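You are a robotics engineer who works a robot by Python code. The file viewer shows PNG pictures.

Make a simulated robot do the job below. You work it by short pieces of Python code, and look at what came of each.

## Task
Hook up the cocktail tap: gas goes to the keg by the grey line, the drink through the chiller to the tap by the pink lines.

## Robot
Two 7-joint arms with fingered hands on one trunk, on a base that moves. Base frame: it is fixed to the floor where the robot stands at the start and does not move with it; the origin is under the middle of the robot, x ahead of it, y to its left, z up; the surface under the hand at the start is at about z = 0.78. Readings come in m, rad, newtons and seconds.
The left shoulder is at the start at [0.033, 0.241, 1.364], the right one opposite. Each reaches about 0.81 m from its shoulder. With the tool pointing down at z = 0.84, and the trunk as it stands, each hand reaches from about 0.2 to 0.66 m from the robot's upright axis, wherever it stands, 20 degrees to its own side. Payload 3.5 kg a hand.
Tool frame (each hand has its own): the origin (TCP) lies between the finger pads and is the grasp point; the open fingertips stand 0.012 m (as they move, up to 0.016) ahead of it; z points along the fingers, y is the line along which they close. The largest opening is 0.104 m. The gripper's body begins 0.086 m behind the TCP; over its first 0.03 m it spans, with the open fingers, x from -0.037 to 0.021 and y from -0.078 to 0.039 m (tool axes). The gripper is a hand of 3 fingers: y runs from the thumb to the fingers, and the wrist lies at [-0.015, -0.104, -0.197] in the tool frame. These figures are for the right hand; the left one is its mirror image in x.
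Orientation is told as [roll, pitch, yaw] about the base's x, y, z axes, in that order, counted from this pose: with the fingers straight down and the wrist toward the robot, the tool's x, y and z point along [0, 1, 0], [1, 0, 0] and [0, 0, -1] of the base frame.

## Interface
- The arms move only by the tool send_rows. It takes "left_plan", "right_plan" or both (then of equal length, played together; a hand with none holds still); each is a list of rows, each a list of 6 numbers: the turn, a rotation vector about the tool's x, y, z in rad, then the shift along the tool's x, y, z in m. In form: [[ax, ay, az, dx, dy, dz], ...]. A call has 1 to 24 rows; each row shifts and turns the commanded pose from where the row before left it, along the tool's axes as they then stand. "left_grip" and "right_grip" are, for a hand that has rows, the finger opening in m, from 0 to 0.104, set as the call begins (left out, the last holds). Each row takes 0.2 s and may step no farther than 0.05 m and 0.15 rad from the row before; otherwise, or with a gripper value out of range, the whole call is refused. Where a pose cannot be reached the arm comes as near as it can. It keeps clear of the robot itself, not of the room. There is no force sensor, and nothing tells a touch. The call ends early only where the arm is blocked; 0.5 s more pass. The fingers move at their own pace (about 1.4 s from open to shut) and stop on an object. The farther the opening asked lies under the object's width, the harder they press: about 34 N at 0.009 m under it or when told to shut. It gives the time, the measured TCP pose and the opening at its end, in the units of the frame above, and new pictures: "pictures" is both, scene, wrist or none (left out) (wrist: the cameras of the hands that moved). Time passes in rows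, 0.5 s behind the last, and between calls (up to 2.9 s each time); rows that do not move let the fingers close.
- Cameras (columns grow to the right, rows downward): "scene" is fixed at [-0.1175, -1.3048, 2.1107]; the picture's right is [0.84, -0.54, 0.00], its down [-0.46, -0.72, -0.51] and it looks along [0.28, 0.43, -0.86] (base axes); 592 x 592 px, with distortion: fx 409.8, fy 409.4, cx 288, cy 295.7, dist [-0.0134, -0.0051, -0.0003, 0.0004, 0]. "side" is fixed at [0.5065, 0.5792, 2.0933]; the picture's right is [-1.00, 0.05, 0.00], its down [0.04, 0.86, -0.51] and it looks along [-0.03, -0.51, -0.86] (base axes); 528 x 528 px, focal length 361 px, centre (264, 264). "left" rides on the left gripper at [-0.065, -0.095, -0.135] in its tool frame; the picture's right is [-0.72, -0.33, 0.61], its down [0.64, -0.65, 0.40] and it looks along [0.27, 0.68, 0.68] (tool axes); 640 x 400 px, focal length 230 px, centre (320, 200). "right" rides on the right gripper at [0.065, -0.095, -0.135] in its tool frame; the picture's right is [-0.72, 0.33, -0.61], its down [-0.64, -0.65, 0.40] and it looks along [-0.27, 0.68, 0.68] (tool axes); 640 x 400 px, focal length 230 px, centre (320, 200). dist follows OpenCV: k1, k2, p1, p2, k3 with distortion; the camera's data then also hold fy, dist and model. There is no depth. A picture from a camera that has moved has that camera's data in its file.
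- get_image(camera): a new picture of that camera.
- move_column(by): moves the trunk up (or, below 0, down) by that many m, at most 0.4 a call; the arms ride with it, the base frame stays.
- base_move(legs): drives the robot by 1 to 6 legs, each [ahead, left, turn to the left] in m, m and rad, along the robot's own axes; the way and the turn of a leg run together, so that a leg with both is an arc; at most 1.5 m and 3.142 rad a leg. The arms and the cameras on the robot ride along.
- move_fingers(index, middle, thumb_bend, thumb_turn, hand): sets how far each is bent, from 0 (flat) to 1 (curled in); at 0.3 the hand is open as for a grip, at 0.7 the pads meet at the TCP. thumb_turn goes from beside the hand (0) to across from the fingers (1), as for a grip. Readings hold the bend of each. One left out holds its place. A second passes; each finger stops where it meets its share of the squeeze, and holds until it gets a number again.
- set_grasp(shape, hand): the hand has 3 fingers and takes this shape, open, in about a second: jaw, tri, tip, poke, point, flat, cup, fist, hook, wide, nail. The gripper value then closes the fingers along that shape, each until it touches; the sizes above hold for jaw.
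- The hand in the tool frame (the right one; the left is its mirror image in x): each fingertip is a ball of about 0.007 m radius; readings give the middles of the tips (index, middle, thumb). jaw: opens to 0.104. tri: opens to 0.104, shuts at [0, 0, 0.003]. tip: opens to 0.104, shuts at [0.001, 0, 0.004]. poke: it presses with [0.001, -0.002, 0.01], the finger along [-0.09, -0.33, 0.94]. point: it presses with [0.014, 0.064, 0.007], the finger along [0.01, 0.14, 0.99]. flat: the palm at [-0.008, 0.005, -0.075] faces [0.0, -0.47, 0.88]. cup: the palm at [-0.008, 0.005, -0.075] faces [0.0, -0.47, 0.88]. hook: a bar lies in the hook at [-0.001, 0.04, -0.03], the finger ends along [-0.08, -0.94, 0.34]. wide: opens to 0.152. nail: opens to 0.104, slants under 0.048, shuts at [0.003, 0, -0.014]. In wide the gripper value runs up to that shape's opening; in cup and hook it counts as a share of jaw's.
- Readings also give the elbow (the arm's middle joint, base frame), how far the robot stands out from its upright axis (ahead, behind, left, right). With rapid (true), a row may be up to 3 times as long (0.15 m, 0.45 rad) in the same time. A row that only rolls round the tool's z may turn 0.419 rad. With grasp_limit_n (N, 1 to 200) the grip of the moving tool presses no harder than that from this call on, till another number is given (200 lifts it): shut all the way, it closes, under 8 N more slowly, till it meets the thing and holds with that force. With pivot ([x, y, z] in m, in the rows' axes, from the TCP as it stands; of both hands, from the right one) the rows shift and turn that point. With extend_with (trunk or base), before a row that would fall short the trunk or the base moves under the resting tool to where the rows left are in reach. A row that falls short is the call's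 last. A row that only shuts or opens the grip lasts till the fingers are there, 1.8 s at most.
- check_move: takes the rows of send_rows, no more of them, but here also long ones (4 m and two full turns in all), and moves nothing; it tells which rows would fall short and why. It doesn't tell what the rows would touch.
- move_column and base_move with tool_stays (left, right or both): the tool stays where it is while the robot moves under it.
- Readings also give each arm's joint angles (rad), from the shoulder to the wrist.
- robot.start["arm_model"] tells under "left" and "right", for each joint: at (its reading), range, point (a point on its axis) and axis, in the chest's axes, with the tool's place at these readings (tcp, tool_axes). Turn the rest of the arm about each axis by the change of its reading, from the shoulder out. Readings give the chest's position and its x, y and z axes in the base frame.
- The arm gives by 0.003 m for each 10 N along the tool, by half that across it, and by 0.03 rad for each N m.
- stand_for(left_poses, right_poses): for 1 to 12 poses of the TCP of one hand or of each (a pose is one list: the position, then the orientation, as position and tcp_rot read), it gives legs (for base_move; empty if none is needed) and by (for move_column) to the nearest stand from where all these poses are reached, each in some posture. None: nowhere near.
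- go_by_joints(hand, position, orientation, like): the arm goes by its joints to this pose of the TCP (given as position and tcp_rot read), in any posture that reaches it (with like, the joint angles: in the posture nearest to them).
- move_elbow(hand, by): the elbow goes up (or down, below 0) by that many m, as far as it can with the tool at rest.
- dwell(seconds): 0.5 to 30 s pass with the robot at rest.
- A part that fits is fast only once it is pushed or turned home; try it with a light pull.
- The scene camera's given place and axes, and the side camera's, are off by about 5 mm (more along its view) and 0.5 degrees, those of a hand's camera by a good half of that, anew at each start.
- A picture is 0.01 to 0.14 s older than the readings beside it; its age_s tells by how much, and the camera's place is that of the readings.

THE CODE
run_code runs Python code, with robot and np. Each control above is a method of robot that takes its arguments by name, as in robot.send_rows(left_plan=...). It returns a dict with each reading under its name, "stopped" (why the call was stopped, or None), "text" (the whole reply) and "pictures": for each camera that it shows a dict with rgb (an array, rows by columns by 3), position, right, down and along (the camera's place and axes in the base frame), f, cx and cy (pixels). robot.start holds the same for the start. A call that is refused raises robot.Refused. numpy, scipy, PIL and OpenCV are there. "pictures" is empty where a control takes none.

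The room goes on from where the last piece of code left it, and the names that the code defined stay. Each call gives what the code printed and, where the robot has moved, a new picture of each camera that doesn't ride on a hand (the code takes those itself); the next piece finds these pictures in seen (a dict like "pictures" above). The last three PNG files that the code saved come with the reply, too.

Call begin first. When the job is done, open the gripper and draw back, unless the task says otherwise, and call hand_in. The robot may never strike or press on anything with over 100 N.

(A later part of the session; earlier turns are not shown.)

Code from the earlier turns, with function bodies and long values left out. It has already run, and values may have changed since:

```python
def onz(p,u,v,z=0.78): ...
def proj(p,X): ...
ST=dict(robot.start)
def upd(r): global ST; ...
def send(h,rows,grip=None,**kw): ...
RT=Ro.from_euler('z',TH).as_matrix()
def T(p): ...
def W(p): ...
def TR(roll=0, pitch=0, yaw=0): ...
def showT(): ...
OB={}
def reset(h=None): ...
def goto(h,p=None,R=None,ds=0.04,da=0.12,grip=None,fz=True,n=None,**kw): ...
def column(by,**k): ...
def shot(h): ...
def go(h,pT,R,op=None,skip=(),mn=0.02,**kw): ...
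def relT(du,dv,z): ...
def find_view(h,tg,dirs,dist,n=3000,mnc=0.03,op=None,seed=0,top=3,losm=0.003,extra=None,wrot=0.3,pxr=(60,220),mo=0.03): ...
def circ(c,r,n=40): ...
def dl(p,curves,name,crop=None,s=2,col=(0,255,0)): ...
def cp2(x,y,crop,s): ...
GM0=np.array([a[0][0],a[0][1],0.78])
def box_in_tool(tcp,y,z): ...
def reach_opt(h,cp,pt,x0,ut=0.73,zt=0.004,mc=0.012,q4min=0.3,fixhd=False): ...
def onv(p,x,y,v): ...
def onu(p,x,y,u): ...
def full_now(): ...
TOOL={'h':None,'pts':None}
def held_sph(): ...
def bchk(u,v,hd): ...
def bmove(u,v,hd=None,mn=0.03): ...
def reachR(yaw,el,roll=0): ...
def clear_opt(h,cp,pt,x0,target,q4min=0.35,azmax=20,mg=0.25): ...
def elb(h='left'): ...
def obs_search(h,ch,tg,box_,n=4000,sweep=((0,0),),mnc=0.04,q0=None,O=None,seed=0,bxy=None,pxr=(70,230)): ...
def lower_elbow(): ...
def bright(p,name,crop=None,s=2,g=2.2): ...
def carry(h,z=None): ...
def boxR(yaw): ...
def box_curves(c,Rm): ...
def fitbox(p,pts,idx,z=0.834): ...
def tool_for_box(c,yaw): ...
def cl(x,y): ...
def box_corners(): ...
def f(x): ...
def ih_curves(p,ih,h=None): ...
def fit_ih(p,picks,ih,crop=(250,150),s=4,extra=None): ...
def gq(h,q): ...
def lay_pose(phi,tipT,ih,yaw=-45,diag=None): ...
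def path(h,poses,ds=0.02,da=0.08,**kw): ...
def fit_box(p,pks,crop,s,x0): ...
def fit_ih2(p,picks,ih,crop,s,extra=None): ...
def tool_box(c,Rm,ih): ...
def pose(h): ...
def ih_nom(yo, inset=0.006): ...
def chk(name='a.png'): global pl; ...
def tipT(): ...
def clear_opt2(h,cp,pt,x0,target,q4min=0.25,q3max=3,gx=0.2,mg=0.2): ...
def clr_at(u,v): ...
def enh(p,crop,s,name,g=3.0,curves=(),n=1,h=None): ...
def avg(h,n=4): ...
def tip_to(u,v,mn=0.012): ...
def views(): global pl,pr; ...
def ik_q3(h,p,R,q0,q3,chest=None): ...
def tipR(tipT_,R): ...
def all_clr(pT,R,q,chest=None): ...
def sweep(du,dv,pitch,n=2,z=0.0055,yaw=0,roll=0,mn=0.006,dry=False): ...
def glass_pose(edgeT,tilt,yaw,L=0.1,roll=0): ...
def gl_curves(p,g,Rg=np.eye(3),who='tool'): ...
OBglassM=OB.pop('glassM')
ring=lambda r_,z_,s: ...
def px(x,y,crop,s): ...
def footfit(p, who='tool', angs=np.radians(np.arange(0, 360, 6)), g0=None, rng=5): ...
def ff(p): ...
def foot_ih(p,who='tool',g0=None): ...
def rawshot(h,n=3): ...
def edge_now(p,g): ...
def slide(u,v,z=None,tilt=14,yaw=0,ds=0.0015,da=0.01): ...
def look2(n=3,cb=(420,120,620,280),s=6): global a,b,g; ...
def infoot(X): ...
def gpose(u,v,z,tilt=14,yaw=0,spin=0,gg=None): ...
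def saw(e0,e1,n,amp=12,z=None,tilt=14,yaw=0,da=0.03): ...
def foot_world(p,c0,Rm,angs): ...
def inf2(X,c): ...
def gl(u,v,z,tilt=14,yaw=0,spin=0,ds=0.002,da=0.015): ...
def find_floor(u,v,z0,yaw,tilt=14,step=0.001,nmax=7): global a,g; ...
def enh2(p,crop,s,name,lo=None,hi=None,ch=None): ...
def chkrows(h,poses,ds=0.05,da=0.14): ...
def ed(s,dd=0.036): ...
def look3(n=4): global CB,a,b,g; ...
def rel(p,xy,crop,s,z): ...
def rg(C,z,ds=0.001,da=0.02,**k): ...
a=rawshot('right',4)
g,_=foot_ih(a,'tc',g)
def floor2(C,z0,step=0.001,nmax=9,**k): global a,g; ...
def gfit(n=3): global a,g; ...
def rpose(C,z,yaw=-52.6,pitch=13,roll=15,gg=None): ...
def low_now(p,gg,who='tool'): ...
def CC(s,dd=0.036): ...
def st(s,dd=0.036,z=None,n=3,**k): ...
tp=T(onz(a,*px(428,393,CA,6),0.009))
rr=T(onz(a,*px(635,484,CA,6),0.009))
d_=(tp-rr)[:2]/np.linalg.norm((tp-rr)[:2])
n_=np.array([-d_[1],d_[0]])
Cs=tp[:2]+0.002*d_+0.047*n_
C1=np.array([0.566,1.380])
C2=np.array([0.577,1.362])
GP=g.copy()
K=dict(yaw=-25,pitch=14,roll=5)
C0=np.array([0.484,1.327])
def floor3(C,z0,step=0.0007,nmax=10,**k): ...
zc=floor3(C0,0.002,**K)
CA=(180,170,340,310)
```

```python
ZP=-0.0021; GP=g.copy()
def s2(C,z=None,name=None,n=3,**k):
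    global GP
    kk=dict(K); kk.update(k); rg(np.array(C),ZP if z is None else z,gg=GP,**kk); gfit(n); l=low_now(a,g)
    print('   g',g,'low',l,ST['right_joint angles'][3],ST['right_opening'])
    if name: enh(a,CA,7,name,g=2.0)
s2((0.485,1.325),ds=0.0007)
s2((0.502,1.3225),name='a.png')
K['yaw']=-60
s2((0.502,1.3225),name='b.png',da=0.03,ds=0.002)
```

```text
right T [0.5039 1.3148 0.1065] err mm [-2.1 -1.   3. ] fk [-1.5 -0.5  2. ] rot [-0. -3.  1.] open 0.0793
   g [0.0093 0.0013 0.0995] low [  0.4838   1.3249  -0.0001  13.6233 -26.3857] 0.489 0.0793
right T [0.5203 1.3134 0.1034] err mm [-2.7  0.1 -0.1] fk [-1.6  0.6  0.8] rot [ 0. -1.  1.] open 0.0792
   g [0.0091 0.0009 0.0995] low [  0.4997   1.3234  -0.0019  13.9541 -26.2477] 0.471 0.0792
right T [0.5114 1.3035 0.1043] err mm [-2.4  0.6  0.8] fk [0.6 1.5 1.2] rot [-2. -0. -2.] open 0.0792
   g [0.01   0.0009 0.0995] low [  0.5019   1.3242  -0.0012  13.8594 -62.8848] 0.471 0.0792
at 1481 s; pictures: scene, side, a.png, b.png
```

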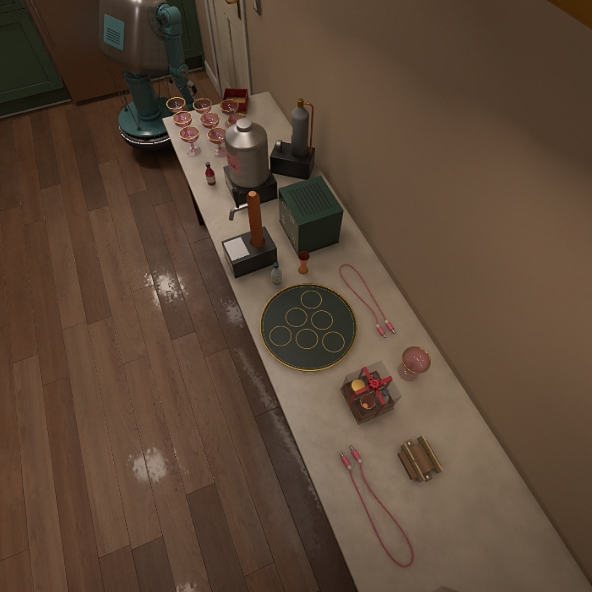

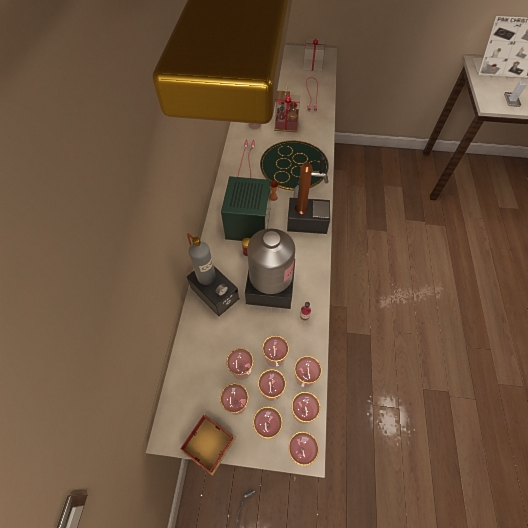

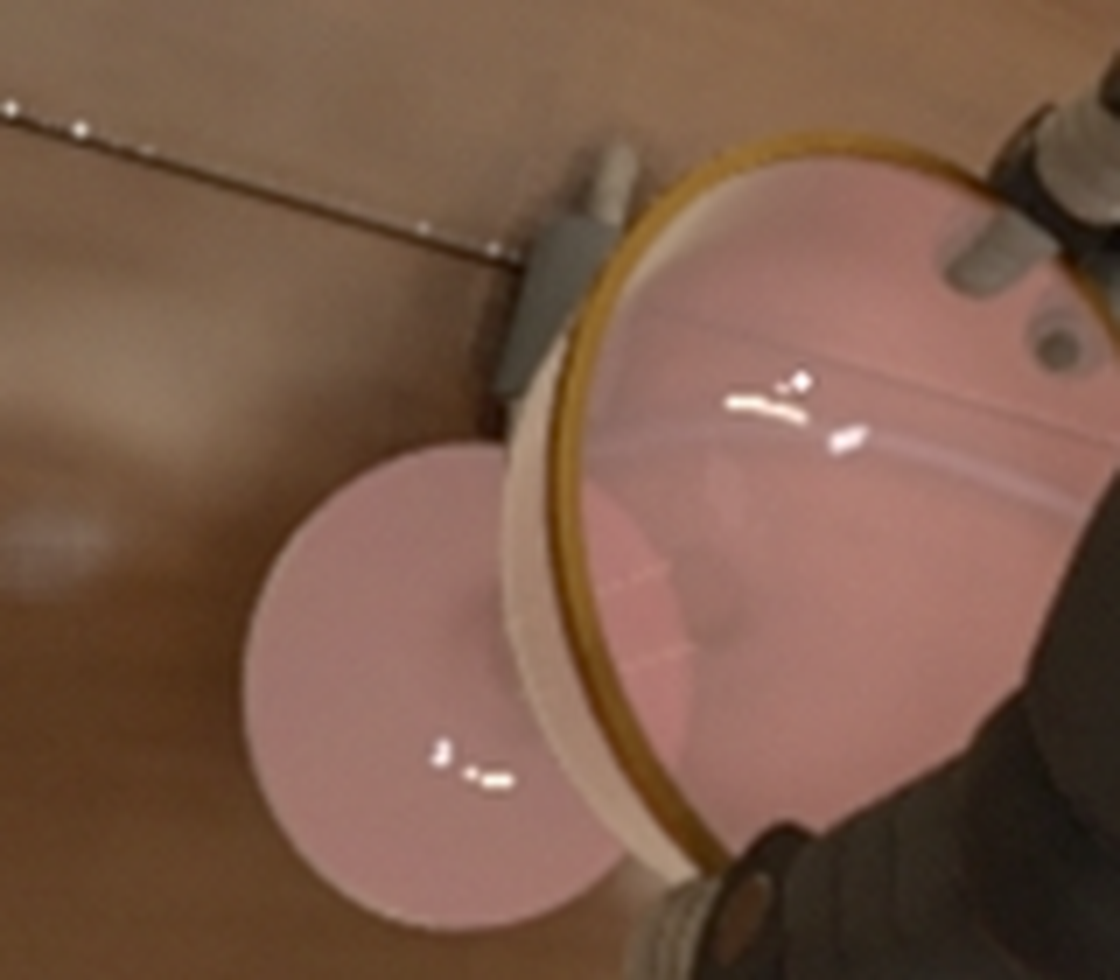

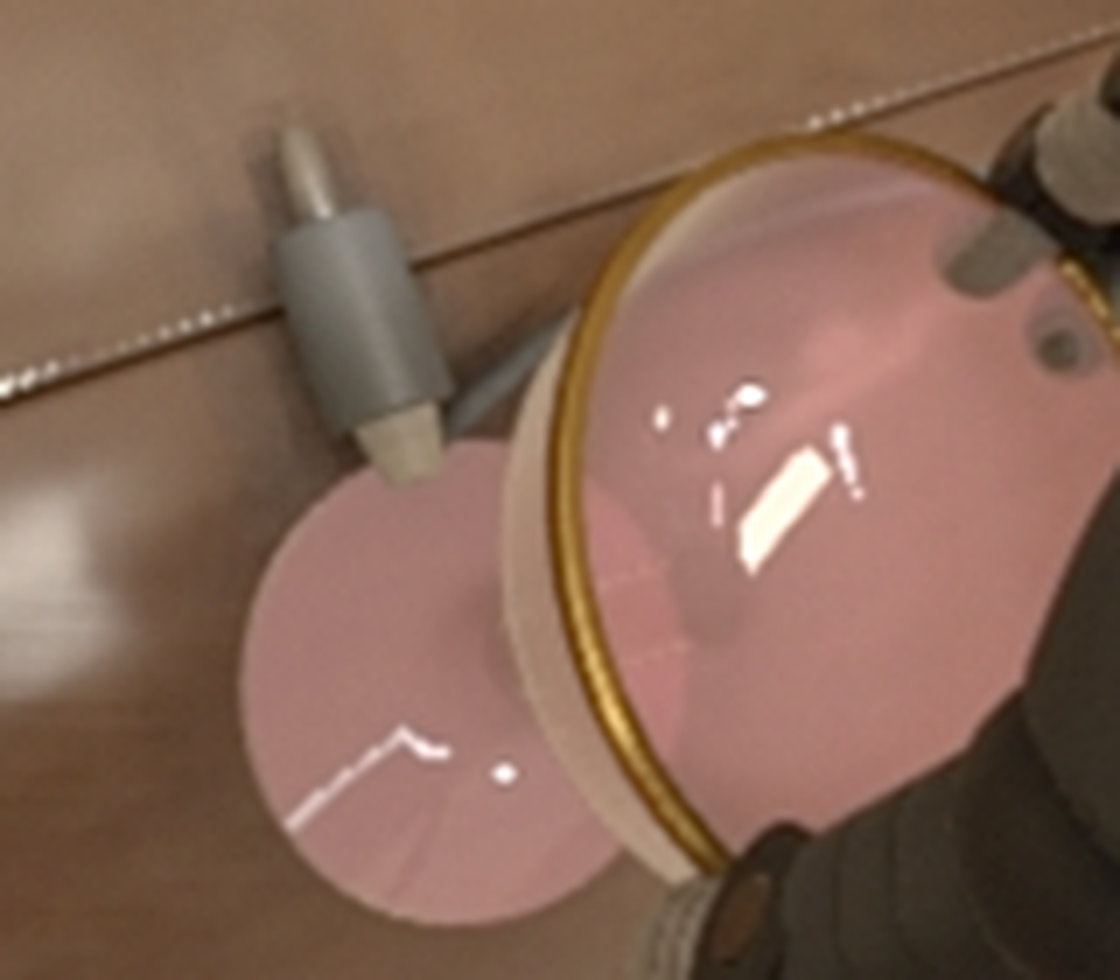

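```python
def rel(xy,z,nm='',s=7):
    t,Rm_=a['tc']; X=onz(a,*px(*xy,CA,s),z); c=t+Rm_@g; d=T(X-c); l=low_now(a,g,'tc'); dr=np.radians(l[4]); fw=d[0]*np.cos(dr)+d[1]*np.sin(dr)
    print(nm,T(X),'radial %.1f dir %.0f  foot bottom there %.1f'%(np.hypot(fw/np.cos(np.radians(l[3])),-d[0]*np.sin(dr)+d[1]*np.cos(dr))*1000,np.degrees(np.arctan2(d[1],d[0])),(0.035*np.sin(np.radians(l[3]))-fw*np.tan(np.radians(l[3])))*1000))
rel((412,478),0.009,'bootend'); rel((412,478),0.012,'bootend'); rel((450,390),0.009,'B'); rel((335,432),0.009,'A'); rel((295,130),0.009,'tip'); rel((460,418),0.007,'h1'); rel((550,335),0.004,'h2')
enh(a,(215,205,275,255),20,'a.png',g=2.2)
```

```text
bootend [0.5323 1.3242 0.009 ] radial 31.7 dir 1  foot bottom there 4.9
bootend [0.5325 1.325  0.012 ] radial 31.9 dir 2  foot bottom there 5.1
B [0.5426 1.3142 0.009 ] radial 43.4 dir -13  foot bottom there 1.5
A [0.5429 1.3321 0.009 ] radial 43.0 dir 11  foot bottom there 5.4
tip [0.5874 1.322  0.009 ] radial 87.2 dir -1  foot bottom there -1.8
h1 [0.538  1.3136 0.007 ] radial 39.0 dir -15  foot bottom there 1.9
h2 [0.545 1.294 0.004] radial 54.5 dir -34  foot bottom there -3.1
at 1481 s; pictures: a.png
```

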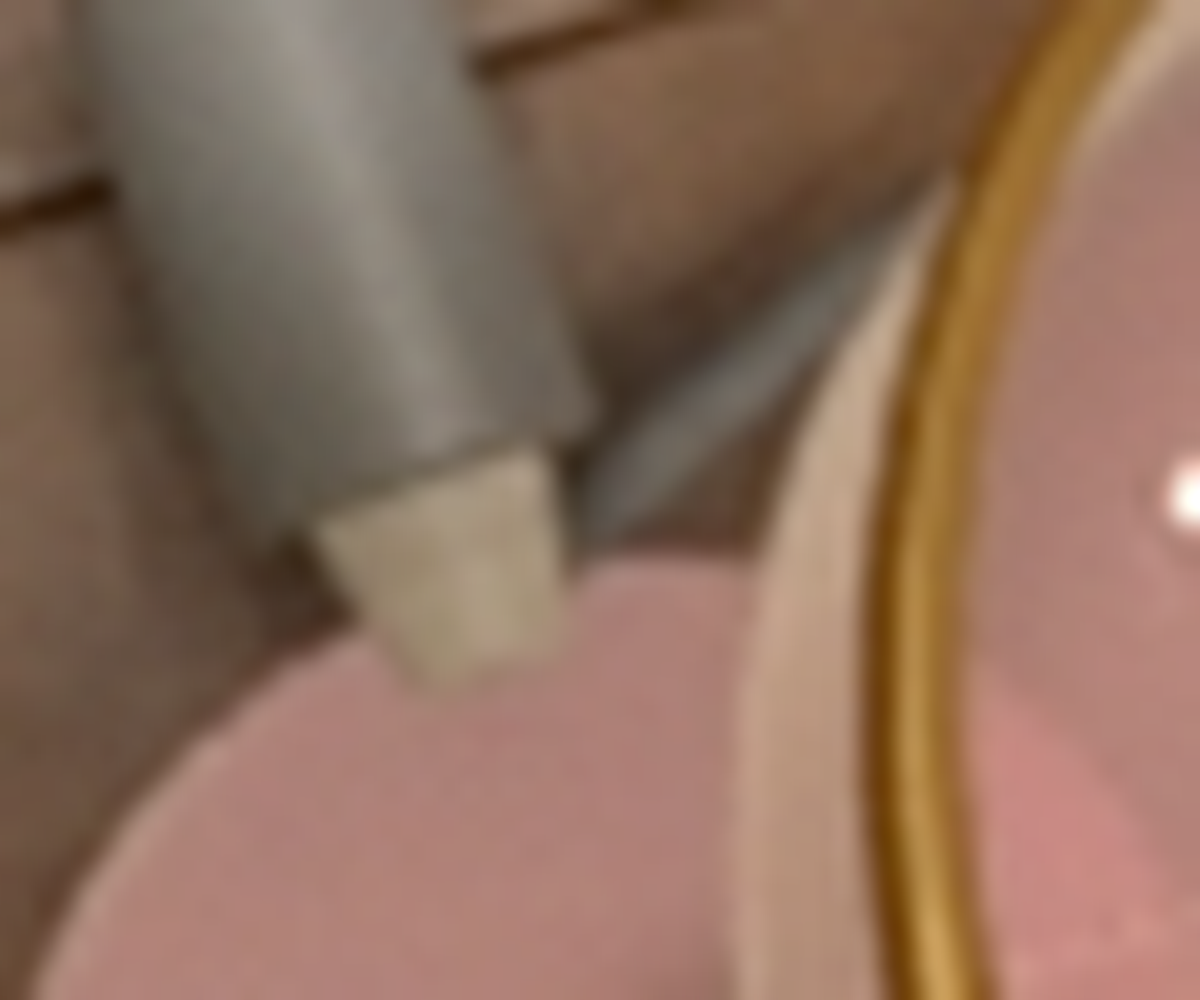

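```python
rg((0.488,1.324),0.002,gg=GP,ds=0.002,**K)
rg((0.485,1.324),0.06,gg=GP,ds=0.006,**K)
gfit(4); CA=(150,130,350,290); enh(a,CA,6,'a.png',g=2.0)
GREY1=dict(tip=np.array([0.5874,1.322]),rear=np.array([0.5428,1.3232]),joint=np.array([0.5345,1.3235]))
OB['line']=('b',np.array([0.525,1.02,0.01]),np.array([0.075,0.34,0.01]),0.0)
bmove(-0.15,1.35,None,mn=0.003)
go('right',relT(0.42,-0.25,0.30),TR(0,0,20),ds=0.02,da=0.06)
go('left',relT(0.42,0.25,0.34),TR(0,0,30))
column(0.2); column(0.195); showT()
```

```text
right T [0.4987 1.3066 0.1089] err mm [-1.1  2.2  1.3] fk [0.1 3.3 0.9] rot [-2. -0. -2.] open 0.0792
right T [0.4954 1.306  0.1657] err mm [-1.5  1.6  0.1] fk [-1.6  0.7  0.4] rot [-3.  2. -1.] open 0.0792
bchk [(0.0391, 'line'), (0.2423, 'dhandle'), (0.2441, 'wall')]
base [-0.1414  1.3598] 29.3
sim right ikerr 0.0000 [(0.2458, 'h:line'), (0.3957, 'a:line'), (0.4086, 'a:table'), (0.4122, 'h:wall')] other 0.105 q [ 0.18  0.61 -0.67  1.73 -0.44 -0.79  1.31]
right T [0.3455 1.3474 0.302 ] err mm [-1.8 -0.2  2. ] fk [ 0.8 -1.3  2.3] rot [ 2.  3. -3.] open 0.0792
sim left ikerr 0.0000 [(0.3615, 'h:line'), (0.4188, 'h:cab'), (0.4391, 'a:cab'), (0.4959, 'a:line')] other 0.148 q [-0.02  0.44 -0.28  1.9  -0.14 -0.71  0.62]
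left T [0.1014 1.786  0.3401] err mm [-1.  -2.6  0.1] fk [-1.  -1.   0.9] rot [-4.  0. -3.] open 0.0151
chest [-0.0716  1.4015  1.1079] None
chest [-0.1219  1.3729  1.3028] None
left T [0.1046 1.7883 0.7353] rpy [ 0.   0.  29.9] open 0.0151 q [-0.01, 0.227, -0.175, 1.517, 0.065, -0.773, 0.243] elb [-0.2482  1.651   1.0045]
right T [0.3465 1.3476 0.6944] rpy [ 0.3 -0.5 20.2] open 0.0792 q [0.005, 0.124, -0.134, 1.344, -0.143, -0.651, 0.424] elb [0.0378 1.1479 1.001 ]
base (array([-0.1391,  1.3637]), 0.517) chest [-0.1219  1.3729  1.3028] t 1501.5
at 1502 s; pictures: scene, side, a.png
```

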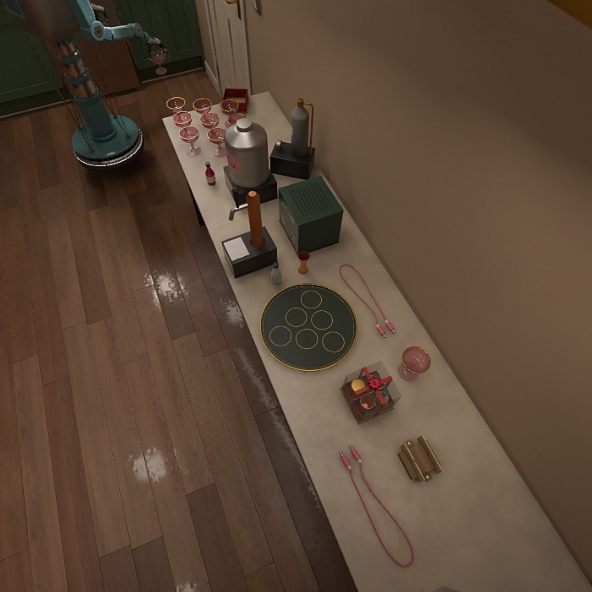

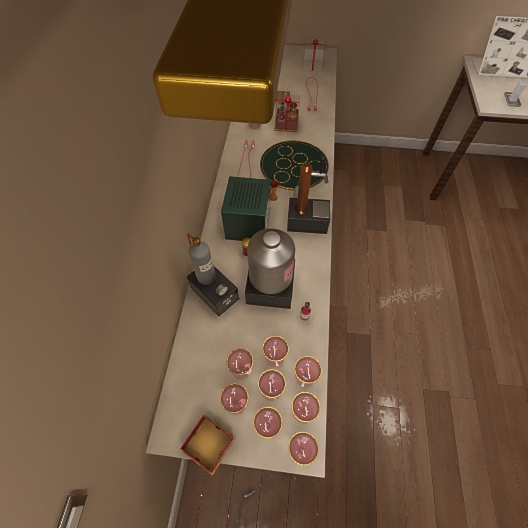

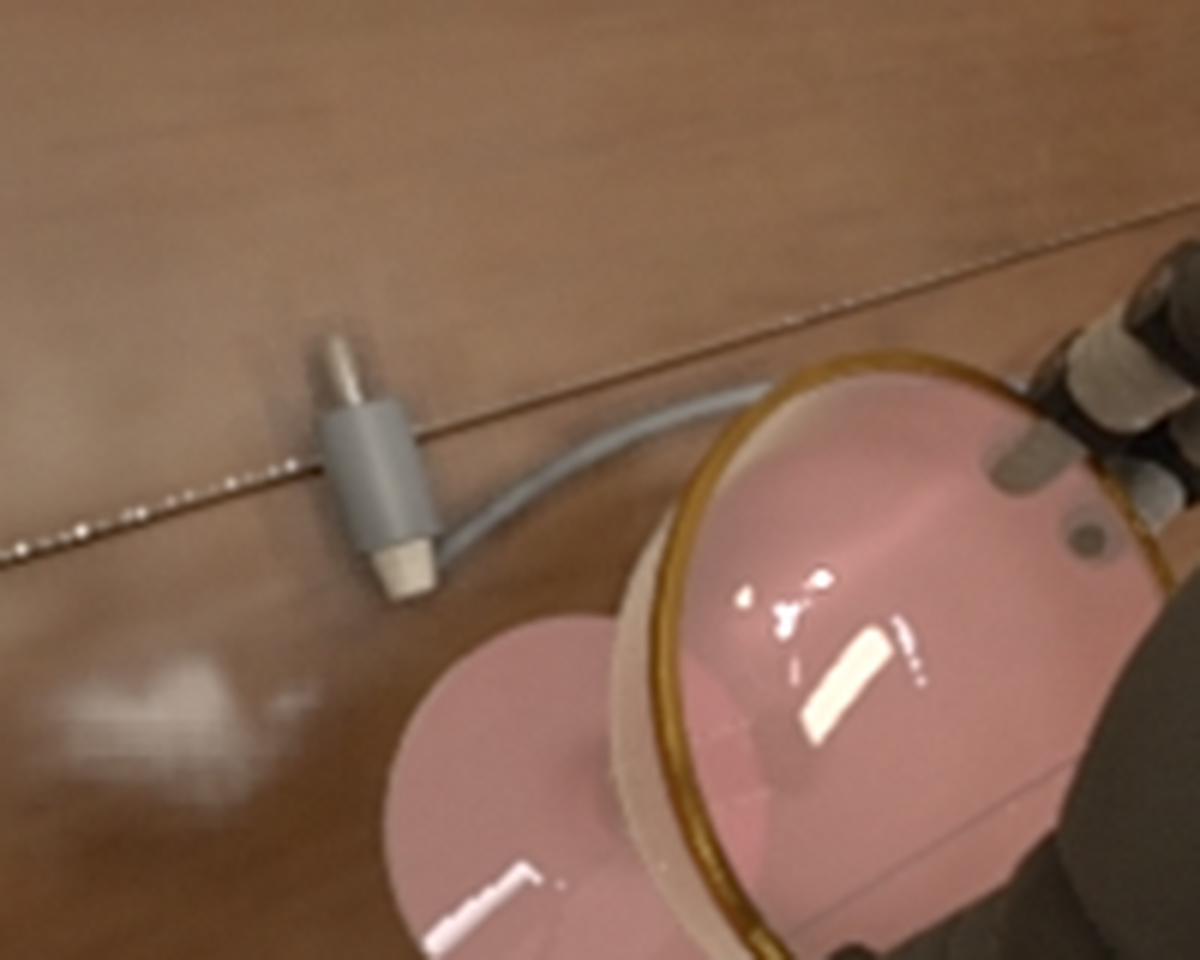

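```python
bmove(-0.42,1.20,None)
bmove(-0.42,1.20,0)
go('right',relT(0.50,-0.21,0.99),TR(5.5,0,0),ds=0.025,da=0.06)
go('left',relT(0.47,0.2,1.02),TR(0,-15,-5))
gfit(); print(g, ST['right_opening'])
bmove(-0.42,0.0,0)
showT(); print(OBglassM)
```

```text
bchk [(0.3515, 'line'), (0.4132, 'wall'), (0.4192, 'cab')]
base [-0.4225  1.1963] 30.1
bchk [(0.3364, 'table'), (0.3659, 'legFL'), (0.366, 'apron')]
bchk [(0.3336, 'table'), (0.3634, 'legFL'), (0.3635, 'apron')]
base [-0.4225  1.2019] -0.5
sim right ikerr 0.0000 [(0.3331, 'h:table'), (0.3631, 'h:legFL'), (0.3633, 'h:apron'), (0.3868, 'h:g7')] other 0.301 q [ 0.4   0.21 -0.15  1.97  0.23 -1.6   0.27]
right T [0.0726 0.9872 0.9904] err mm [-3.1 -0.6  0.4] fk [-3.4 -0.7  1. ] rot [-1. -1. -0.] open 0.0789
sim left ikerr 0.0000 [(0.6816, 'h:dhandle'), (0.6817, 'a:cab'), (0.7365, 'h:wall'), (0.7473, 'h:cab')] other 0.256 q [ 0.2   0.24 -0.18  2.26  0.1  -1.44  0.24]
left T [0.0481 1.3993 1.021 ] err mm [-0.7  1.5  1. ] fk [-1.1  1.   1. ] rot [-1.  4. -4.] open 0.0151
[0.0085 0.0022 0.0995] 0.0789
bchk [(0.3805, 'table'), (0.4056, 'g7'), (0.4143, 'apron')]
bchk [(0.1398, 'g7'), (0.1441, 'g5'), (0.1444, 'g2')]
base [-0.4051 -0.0034] 1.8
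left T [0.056  0.2112 1.0201] rpy [  0.1 -14.8  -3.2] open 0.0151 q [0.199, 0.244, -0.175, 2.264, 0.112, -1.45, 0.232] elb [-0.3045  0.307   1.0141]
right T [ 0.0946 -0.1989  0.9908] rpy [ 5.4 -0.2  2.2] open 0.0789 q [0.414, 0.307, -0.232, 1.974, 0.295, -1.576, 0.375] elb [-0.2338 -0.3285  1.0377]
base (array([-0.4051, -0.0034]), 0.031) chest [-0.3848 -0.0033  1.3029] t 1518.4
('c', array([ 0.3965, -0.2132,  0.8335]), 0.046, 0.05349999999999999)
at 1518 s; pictures: scene, side
```

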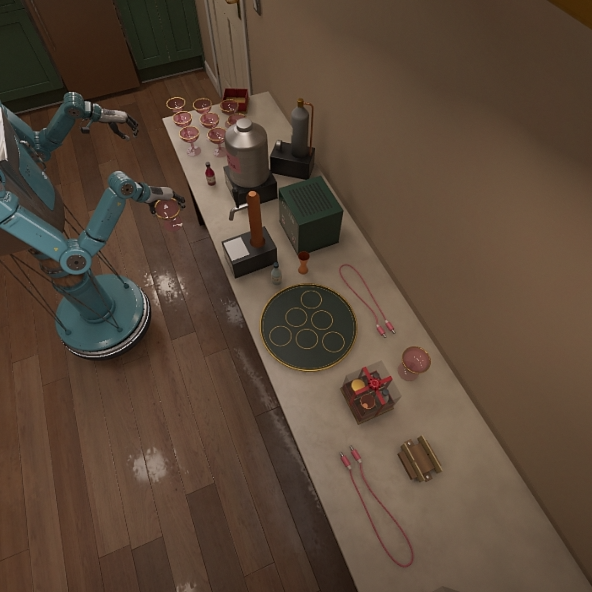

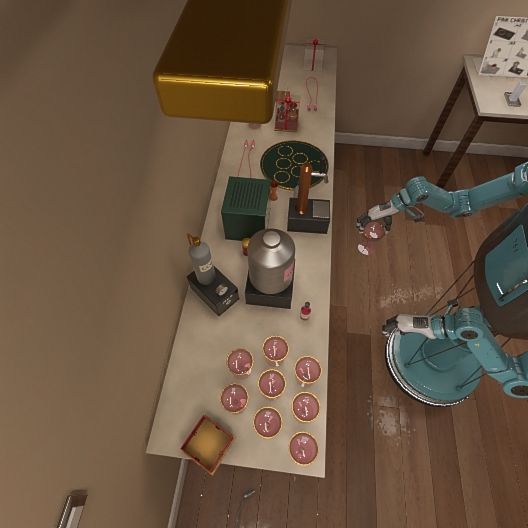

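```python
LG=0.098; gfit(); print(g)
K=dict(yaw=0,pitch=0.8,roll=5.2)
p,R=rpose(relT(0.5,-0.21,0)[:2],0.895,**K); go('right',p,R,ds=0.02,da=0.04)
bmove(-0.12,0.0,0)
p,R=rpose(GM0[:2],0.89,**K); go('right',p,R,ds=0.02,da=0.04)
p,R=rpose(GM0[:2],0.79,**K); go('right',p,R,ds=0.01,da=0.04,mn=0.008)
gfit(); print(g,low_now(a,g))
dl(a,gl_curves(a,g,who='tc')[:1],'a.png')
```

```text
[0.0076 0.0015 0.098 ]
sim right ikerr 0.0000 [(0.1847, 'h:tapb'), (0.1854, 'h:spout'), (0.2128, 'h:table'), (0.2408, 'a:spout')] other 0.229 q [ 0.5   0.28 -0.37  1.93  0.11 -1.68  0.4 ]
right T [ 0.1015 -0.1968  0.9924] err mm [ 0.5 -0.3 -1.5] fk [-1.1 -0.3 -0.3] rot [ 1.  0. -4.] open 0.079
bchk [(0.139, 'table'), (0.1476, 'tapb'), (0.1731, 'apron')]
bchk [(0.071, 'kegb'), (0.0719, 'keg'), (0.0757, 'tapb')]
base [-0.1302  0.004 ] -0.4
sim right ikerr 0.0000 [(0.058, 'h:chil'), (0.0766, 'h:keg'), (0.0802, 'a:spout'), (0.1046, 'a:tower')] other 0.235 q [ 0.56  0.28 -0.37  1.83  0.14 -1.61  0.36]
right T [ 0.3988 -0.2103  0.9868] err mm [ 1.3  0.9 -2.1] fk [ 0.1  0.6 -1.6] rot [ 2.  3. -4.] open 0.079
sim right ikerr 0.0000 [(0.0466, 'h:chil'), (0.076, 'h:keg'), (0.083, 'a:spout'), (0.0833, 'h:jar')] other 0.245 q [ 0.43  0.27 -0.41  1.63  0.07 -1.31  0.39]
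right T [ 0.3962 -0.2107  0.8898] err mm [-1.3  0.5  0.9] fk [-0.9 -0.2  0.5] rot [-0. -5.  5.] open 0.0791
Traceback (most recent call last):
  File "code326", line 8, in <module>
    gfit(); print(g,low_now(a,g))
    ~~~~^^
  File "code315", line 5, in gfit
    a=rawshot('right',n); g0=g.copy(); g0[2]=LG; g,off=foot_ih(a,'tc',g0); return g
                                                       ~~~~~~~^^^^^^^^^^^
  File "code292", line 12, in foot_ih
    s=np.linalg.lstsq(np.array(A),r[:,1],rcond=None)[0]; g[:2]+=s[:2]
                                  ~^^^^^
IndexError: too many indices for array: array is 1-dimensional, but 2 were indexed
at 1527 s; pictures: scene, side
```

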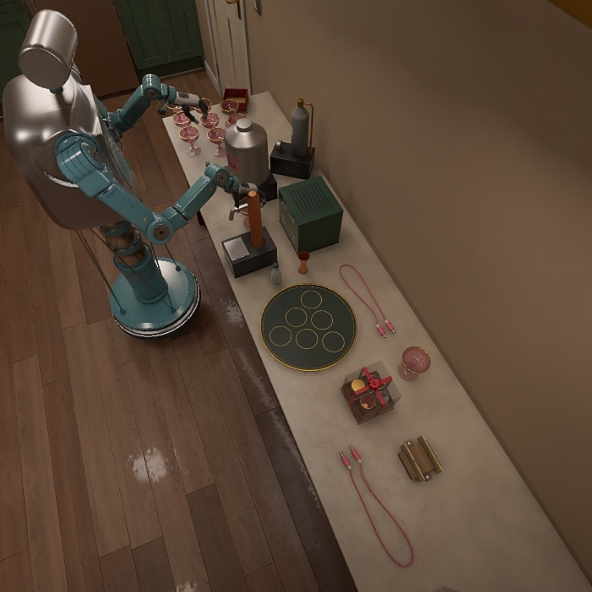

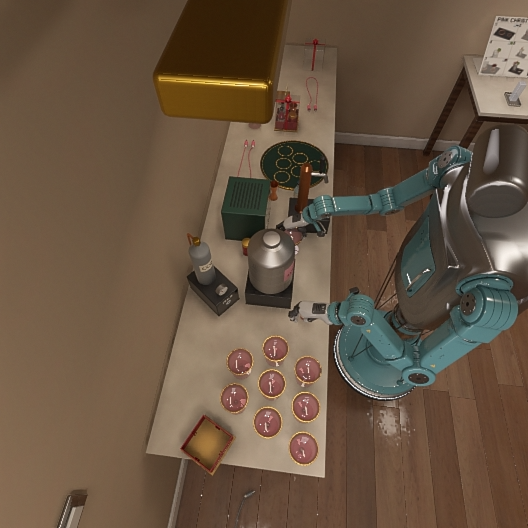

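```python
g=np.array([0.0078,0.0015,0.098]); K=dict(yaw=0,pitch=0.8,roll=4.6)
p,R=rpose(GM0[:2],0.783,**K); goto('right',W(p),R,ds=0.002,fz=False)
p,R=rpose(GM0[:2],0.779,**K); goto('right',W(p),R,ds=0.001,fz=False)
a=shot('right'); dl(a,gl_curves(a,g)[:1],'a.png')
send('right',[[0]*6]*3,grip=0.09); send('right',[[0]*6]*3,grip=0.104); print(ST['right_opening'])
goto('right',W(p+[0,0,0.04]),R,ds=0.008); goto('right',W(p+[0,0,0.12]),TR(0,0,0),ds=0.02)
TOOL_glass=dict(TOOL); TOOL['pts']=None; OB['glassM']=OBglassM
b=shot('right'); dl(b,[circ_ for circ_ in [[W([GM0[0]+r_*np.cos(t),GM0[1]+r_*np.sin(t),z_]) for t in np.linspace(0,6.28,40)] for r_,z_ in ((0.035,0.78),(0.0445,0.885))]],'b.png')
```

```text
right T [ 0.3989 -0.2146  0.8814] err mm [ 1.4 -2.2 -0.2] fk [-0.  -1.5  0.7] rot [-2.  2.  5.] open 0.0791
right T [ 0.397  -0.2141  0.8795] err mm [-0.5 -1.7  1.9] fk [-1.3 -1.3  1.1] rot [-2.  2.  5.] open 0.0791
0.1014
right T [ 0.3968 -0.2138  0.9172] err mm [-0.6 -1.3 -0.4] fk [ 0.  -1.9 -0. ] rot [-2.  2.  5.] open 0.1014
right T [ 0.3973 -0.2143  0.998 ] err mm [-0.1 -1.9  0.4] fk [-0.8 -2.7  0.4] rot [-2.  1.  3.] open 0.1014
at 1535 s; pictures: scene, side, a.png, b.png
```

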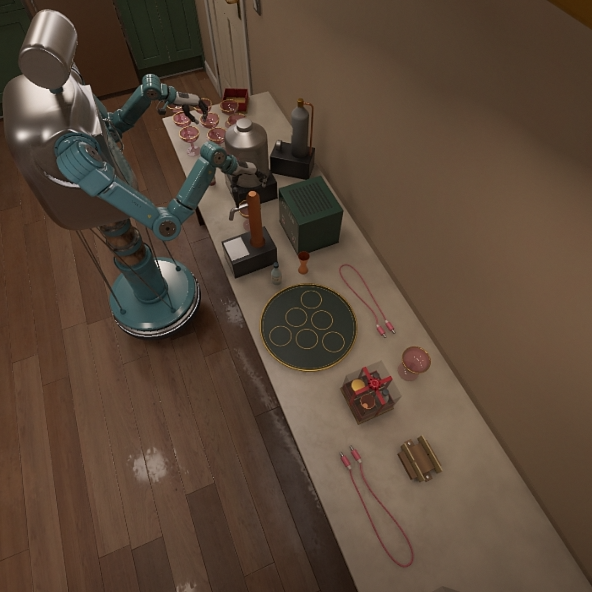

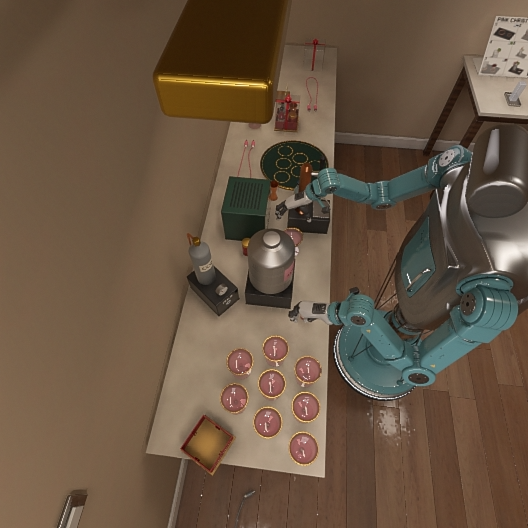

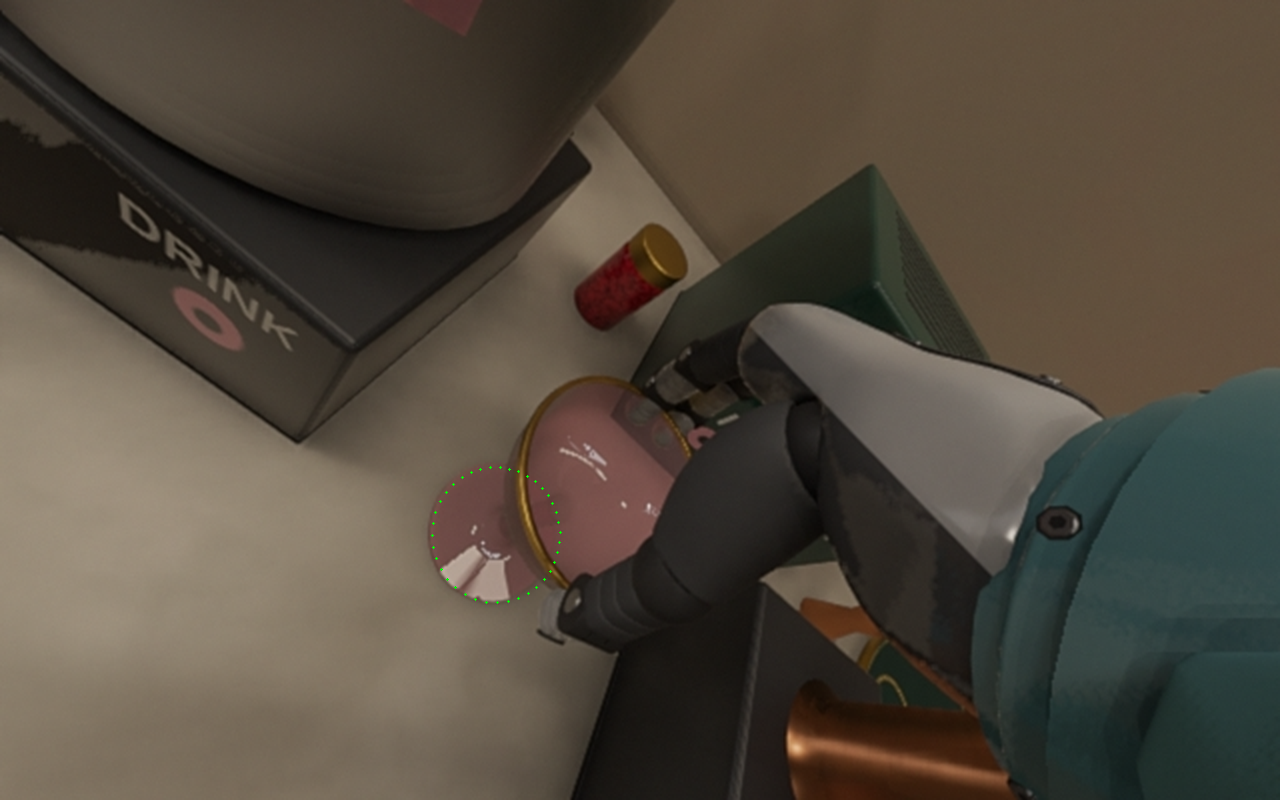

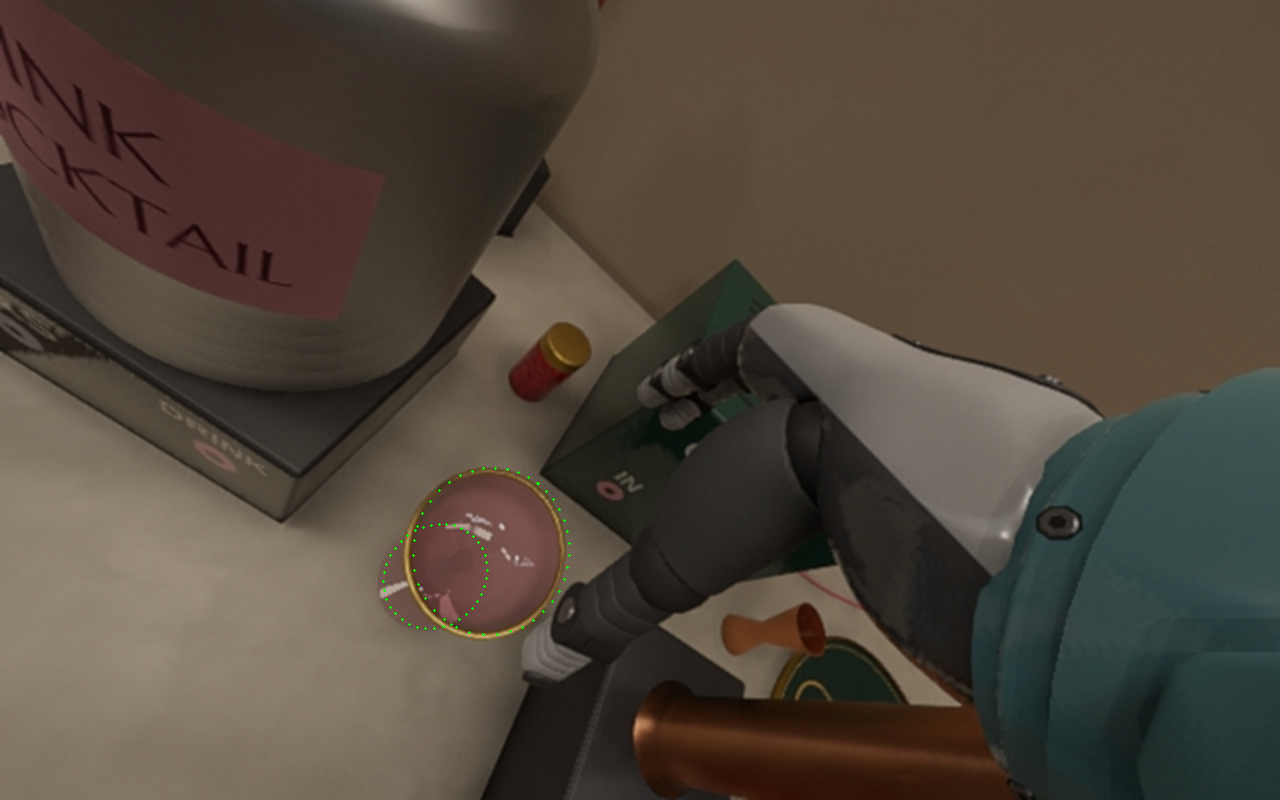

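```python
GMnow=np.array([0.396,-0.2115])
bmove(-0.42,0.0,0)
bmove(-0.42,-0.9,0)
def fs(h='left'): print(ST[h+'_shape'],ST[h+'_opening'],ST[h+'_bend'],ST[h+'_fingertips'])
upd(robot.set_grasp(shape='hook',hand='left')); fs()
send('left',[[0]*6]*2,grip=0.0); fs()
upd(robot.set_grasp(shape='fist',hand='left')); fs()
upd(robot.move_fingers(index=1,middle=1,thumb_bend=0.2,thumb_turn=0.3,hand='left')); upd(robot.dwell(seconds=1)); fs()
reset()
# let the right camera look at the left hand from its side
pl,Rl=pose('left'); print(T(pl))
res=find_view('right',T(pl+Rl@[0,0.01,-0.045]),([0.1,-1,0.1],0.2),(0.15,0.26),n=6000,op=0.016)
```

```text
bchk [(0.0503, 'chil'), (0.0683, 'spout'), (0.0814, 'keg')]
bchk [(0.0506, 'chil'), (0.07, 'spout'), (0.0822, 'keg')]
base [-0.4221 -0.0028] 0.1
bchk [(0.094, 'spout'), (0.1328, 't2'), (0.1397, 'tapb')]
base [-0.4188 -0.8902] 0.1
hook 0.04 [0.56, 0.48, 0.76, 0.17] [[-0.008, 0.0347, -0.0154], [0.0093, 0.0401, -0.0072], [-0.0495, 0.049, -0.0418]]
hook 0.0001 [1.0, 1.0, 0.82, 0.13] [[-0.0082, 0.0007, -0.0618], [0.0095, 0.0012, -0.0604], [-0.0387, 0.0526, -0.0442]]
fist 0.0001 [0.99, 0.97, 0.9, 0.64] [[-0.0063, -0.0057, -0.0554], [0.0096, -0.0078, -0.0516], [-0.0206, 0.0221, -0.0196]]
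fingers 0.0814 [1.0, 1.0, 0.19, 0.41] [[-0.0063, -0.006, -0.0577], [0.0096, -0.0068, -0.0573], [-0.0825, -0.0601, -0.0336]]
[ 0.0466 -0.6842  1.02  ]
view [ 0.0865 -0.7581  0.9909] [31.  7. 30.] cam [ 0.0291 -0.8083  1.1511] d 0.151 [181. 127.] clr 0.2219 0.042 [ 0.79 -0.28 -0.42  1.12  0.53 -1.32  0.23]
view [ 0.0592 -0.7783  0.9611] [40. 22. 17.] cam [ 0.0374 -0.825   1.1309] d 0.155 [102. 105.] clr 0.2017 0.083 [ 0.65 -0.28 -0.32  1.22  0.46 -1.42  0.51]
view [ 0.1466 -0.7407  1.0514] [ 34. -16.  20.] cam [ 0.0306 -0.8062  1.1685] d 0.160 [108. 256.] clr 0.2286 0.045 [ 0.73 -0.26 -0.44  1.26  0.46 -0.95  0.26]
[2588, 2019, 2019, 3, 0]
at 1552 s; pictures: scene, side
```

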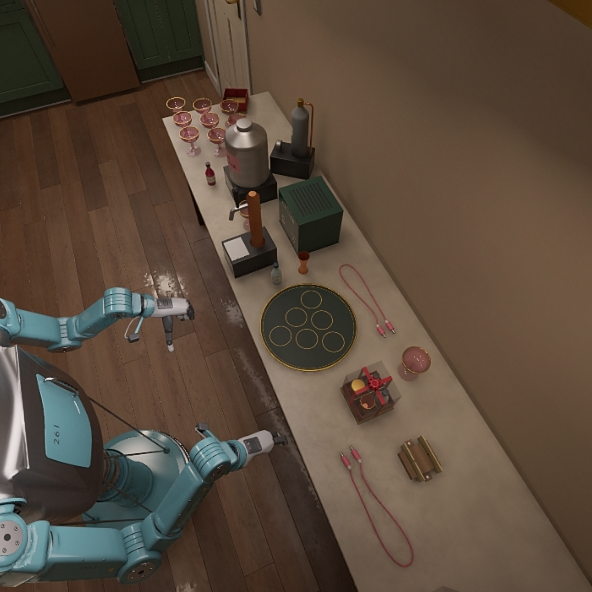

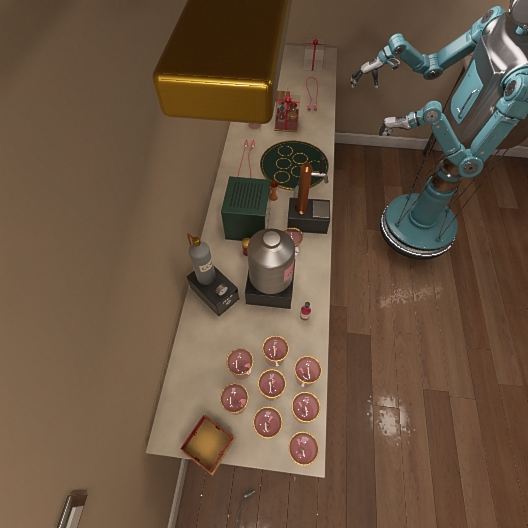

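```python
upd(robot.set_grasp(shape='hook',hand='left')); send('left',[[0]*6]*2,grip=0.0); fs()
send('right',[[0]*6]*2,grip=0.016)
reset()
go('left',relT(0.52,0.12,1.12),TR(20,-35,-5))
pl,Rl=pose('left'); xl=RT.T@Rl[:,0]; print(xl)
res=find_view('right',T(pl+Rl@[0,0.015,-0.055]),(-xl+RT.T@Rl@[0,-0.25,0.1],0.08),(0.14,0.22),n=8000,op=0.016,mo=0.04)
```

```text
hook 0.0 [0.99, 0.99, 0.82, 0.13] [[-0.0071, 0.0039, -0.0576], [0.0102, 0.0032, -0.056], [-0.0389, 0.0523, -0.0439]]
sim left ikerr 0.0000 [(0.2954, 'h:table'), (0.2978, 'h:tray'), (0.3284, 'h:apron'), (0.4025, 'a:spout')] other 0.126 q [ 0.43  0.01 -0.61  2.13 -0.65 -1.43  0.32]
left T [ 0.1024 -0.7699  1.1215] err mm [1.3 0.1 1.5] fk [1.7 1.  1.8] rot [0. 3. 1.] open 0.0
[-0.1139  0.953   0.2807]
view [ 0.1543 -0.7852  1.053 ] [ 71. -17.  17.] cam [ 0.0699 -0.9228  1.1266] d 0.144 [102. 105.] clr 0.2282 0.062 [ 0.73 -0.26  0.01  0.93  1.25 -1.01 -0.35]
view [ 0.1645 -0.7852  1.0648] [ 71. -25.  15.] cam [ 0.0658 -0.9212  1.1218] d 0.144 [118. 107.] clr 0.2292 0.058 [ 0.73 -0.27  0.01  0.91  1.35 -0.96 -0.52]
view [ 0.191  -0.7943  1.1254] [ 45. -58.  27.] cam [ 0.0627 -0.9167  1.1204] d 0.141 [183. 110.] clr 0.2341 0.054 [ 0.78 -0.21 -0.1   0.96  1.64 -0.88 -1.19]
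[3555, 1912, 1912, 3, 0]
at 1560 s; pictures: scene, side
```

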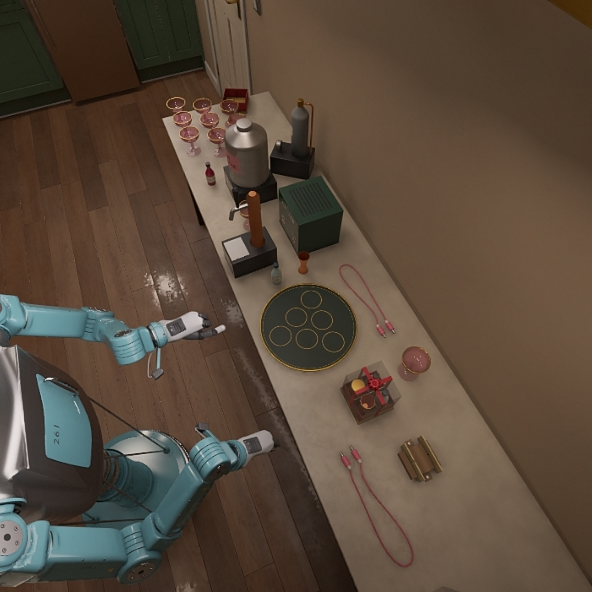

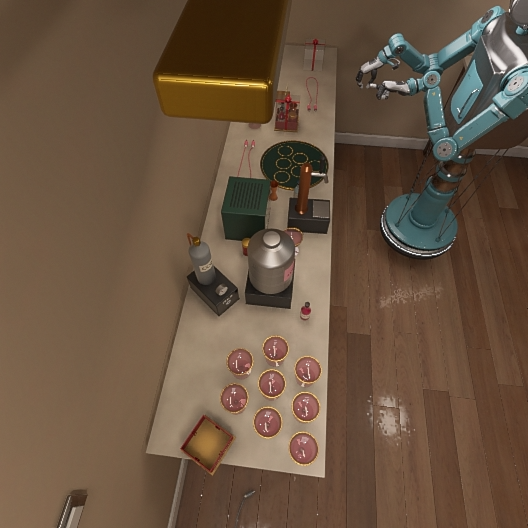

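```python
go('right',*res[1])
a=avg('right',3); b=avg('left',3)
pl,Rl=pose('left'); c=proj(a,pl+Rl@[0,0.015,-0.055]).astype(int); CA=(max(0,c[0]-110),max(0,c[1]-90),c[0]+110,c[1]+100)
grid=[[pl+Rl@np.array([-0.015,y,z]) for y in np.arange(-0.02,0.051,0.01) for z in np.arange(-0.08,-0.009,0.01)]]
enh(a,CA,5,'a.png',g=2.5,curves=grid); enh(b,(0,0,640,400),2,'b.png',g=2.0); print(CA,(proj(a,pl+Rl@[-0.015,0,-0.05])-CA[:2])*5,(proj(a,pl+Rl@[-0.015,0.01,-0.05])-CA[:2])*5,(proj(a,pl+Rl@[-0.015,0,-0.04])-CA[:2])*5)
```

```text
sim right ikerr 0.0001 [(0.2294, 'h:table'), (0.2576, 'a:table'), (0.2608, 'h:apron'), (0.2638, 'h:tray')] other 0.058 q [ 0.73 -0.27  0.01  0.91  1.35 -0.96 -0.52]
right T [ 0.1643 -0.7816  1.062 ] err mm [-0.2  3.5 -2.8] fk [-0.2  4.  -1.4] rot [-2.  3.  1.] open 0.0142
(np.int64(11), np.int64(19), np.int64(231), np.int64(209)) [523.2508 602.401 ] [614.7044 521.0563] [640.6982 687.5559]
at 1563 s; pictures: scene, side, a.png, b.png
```

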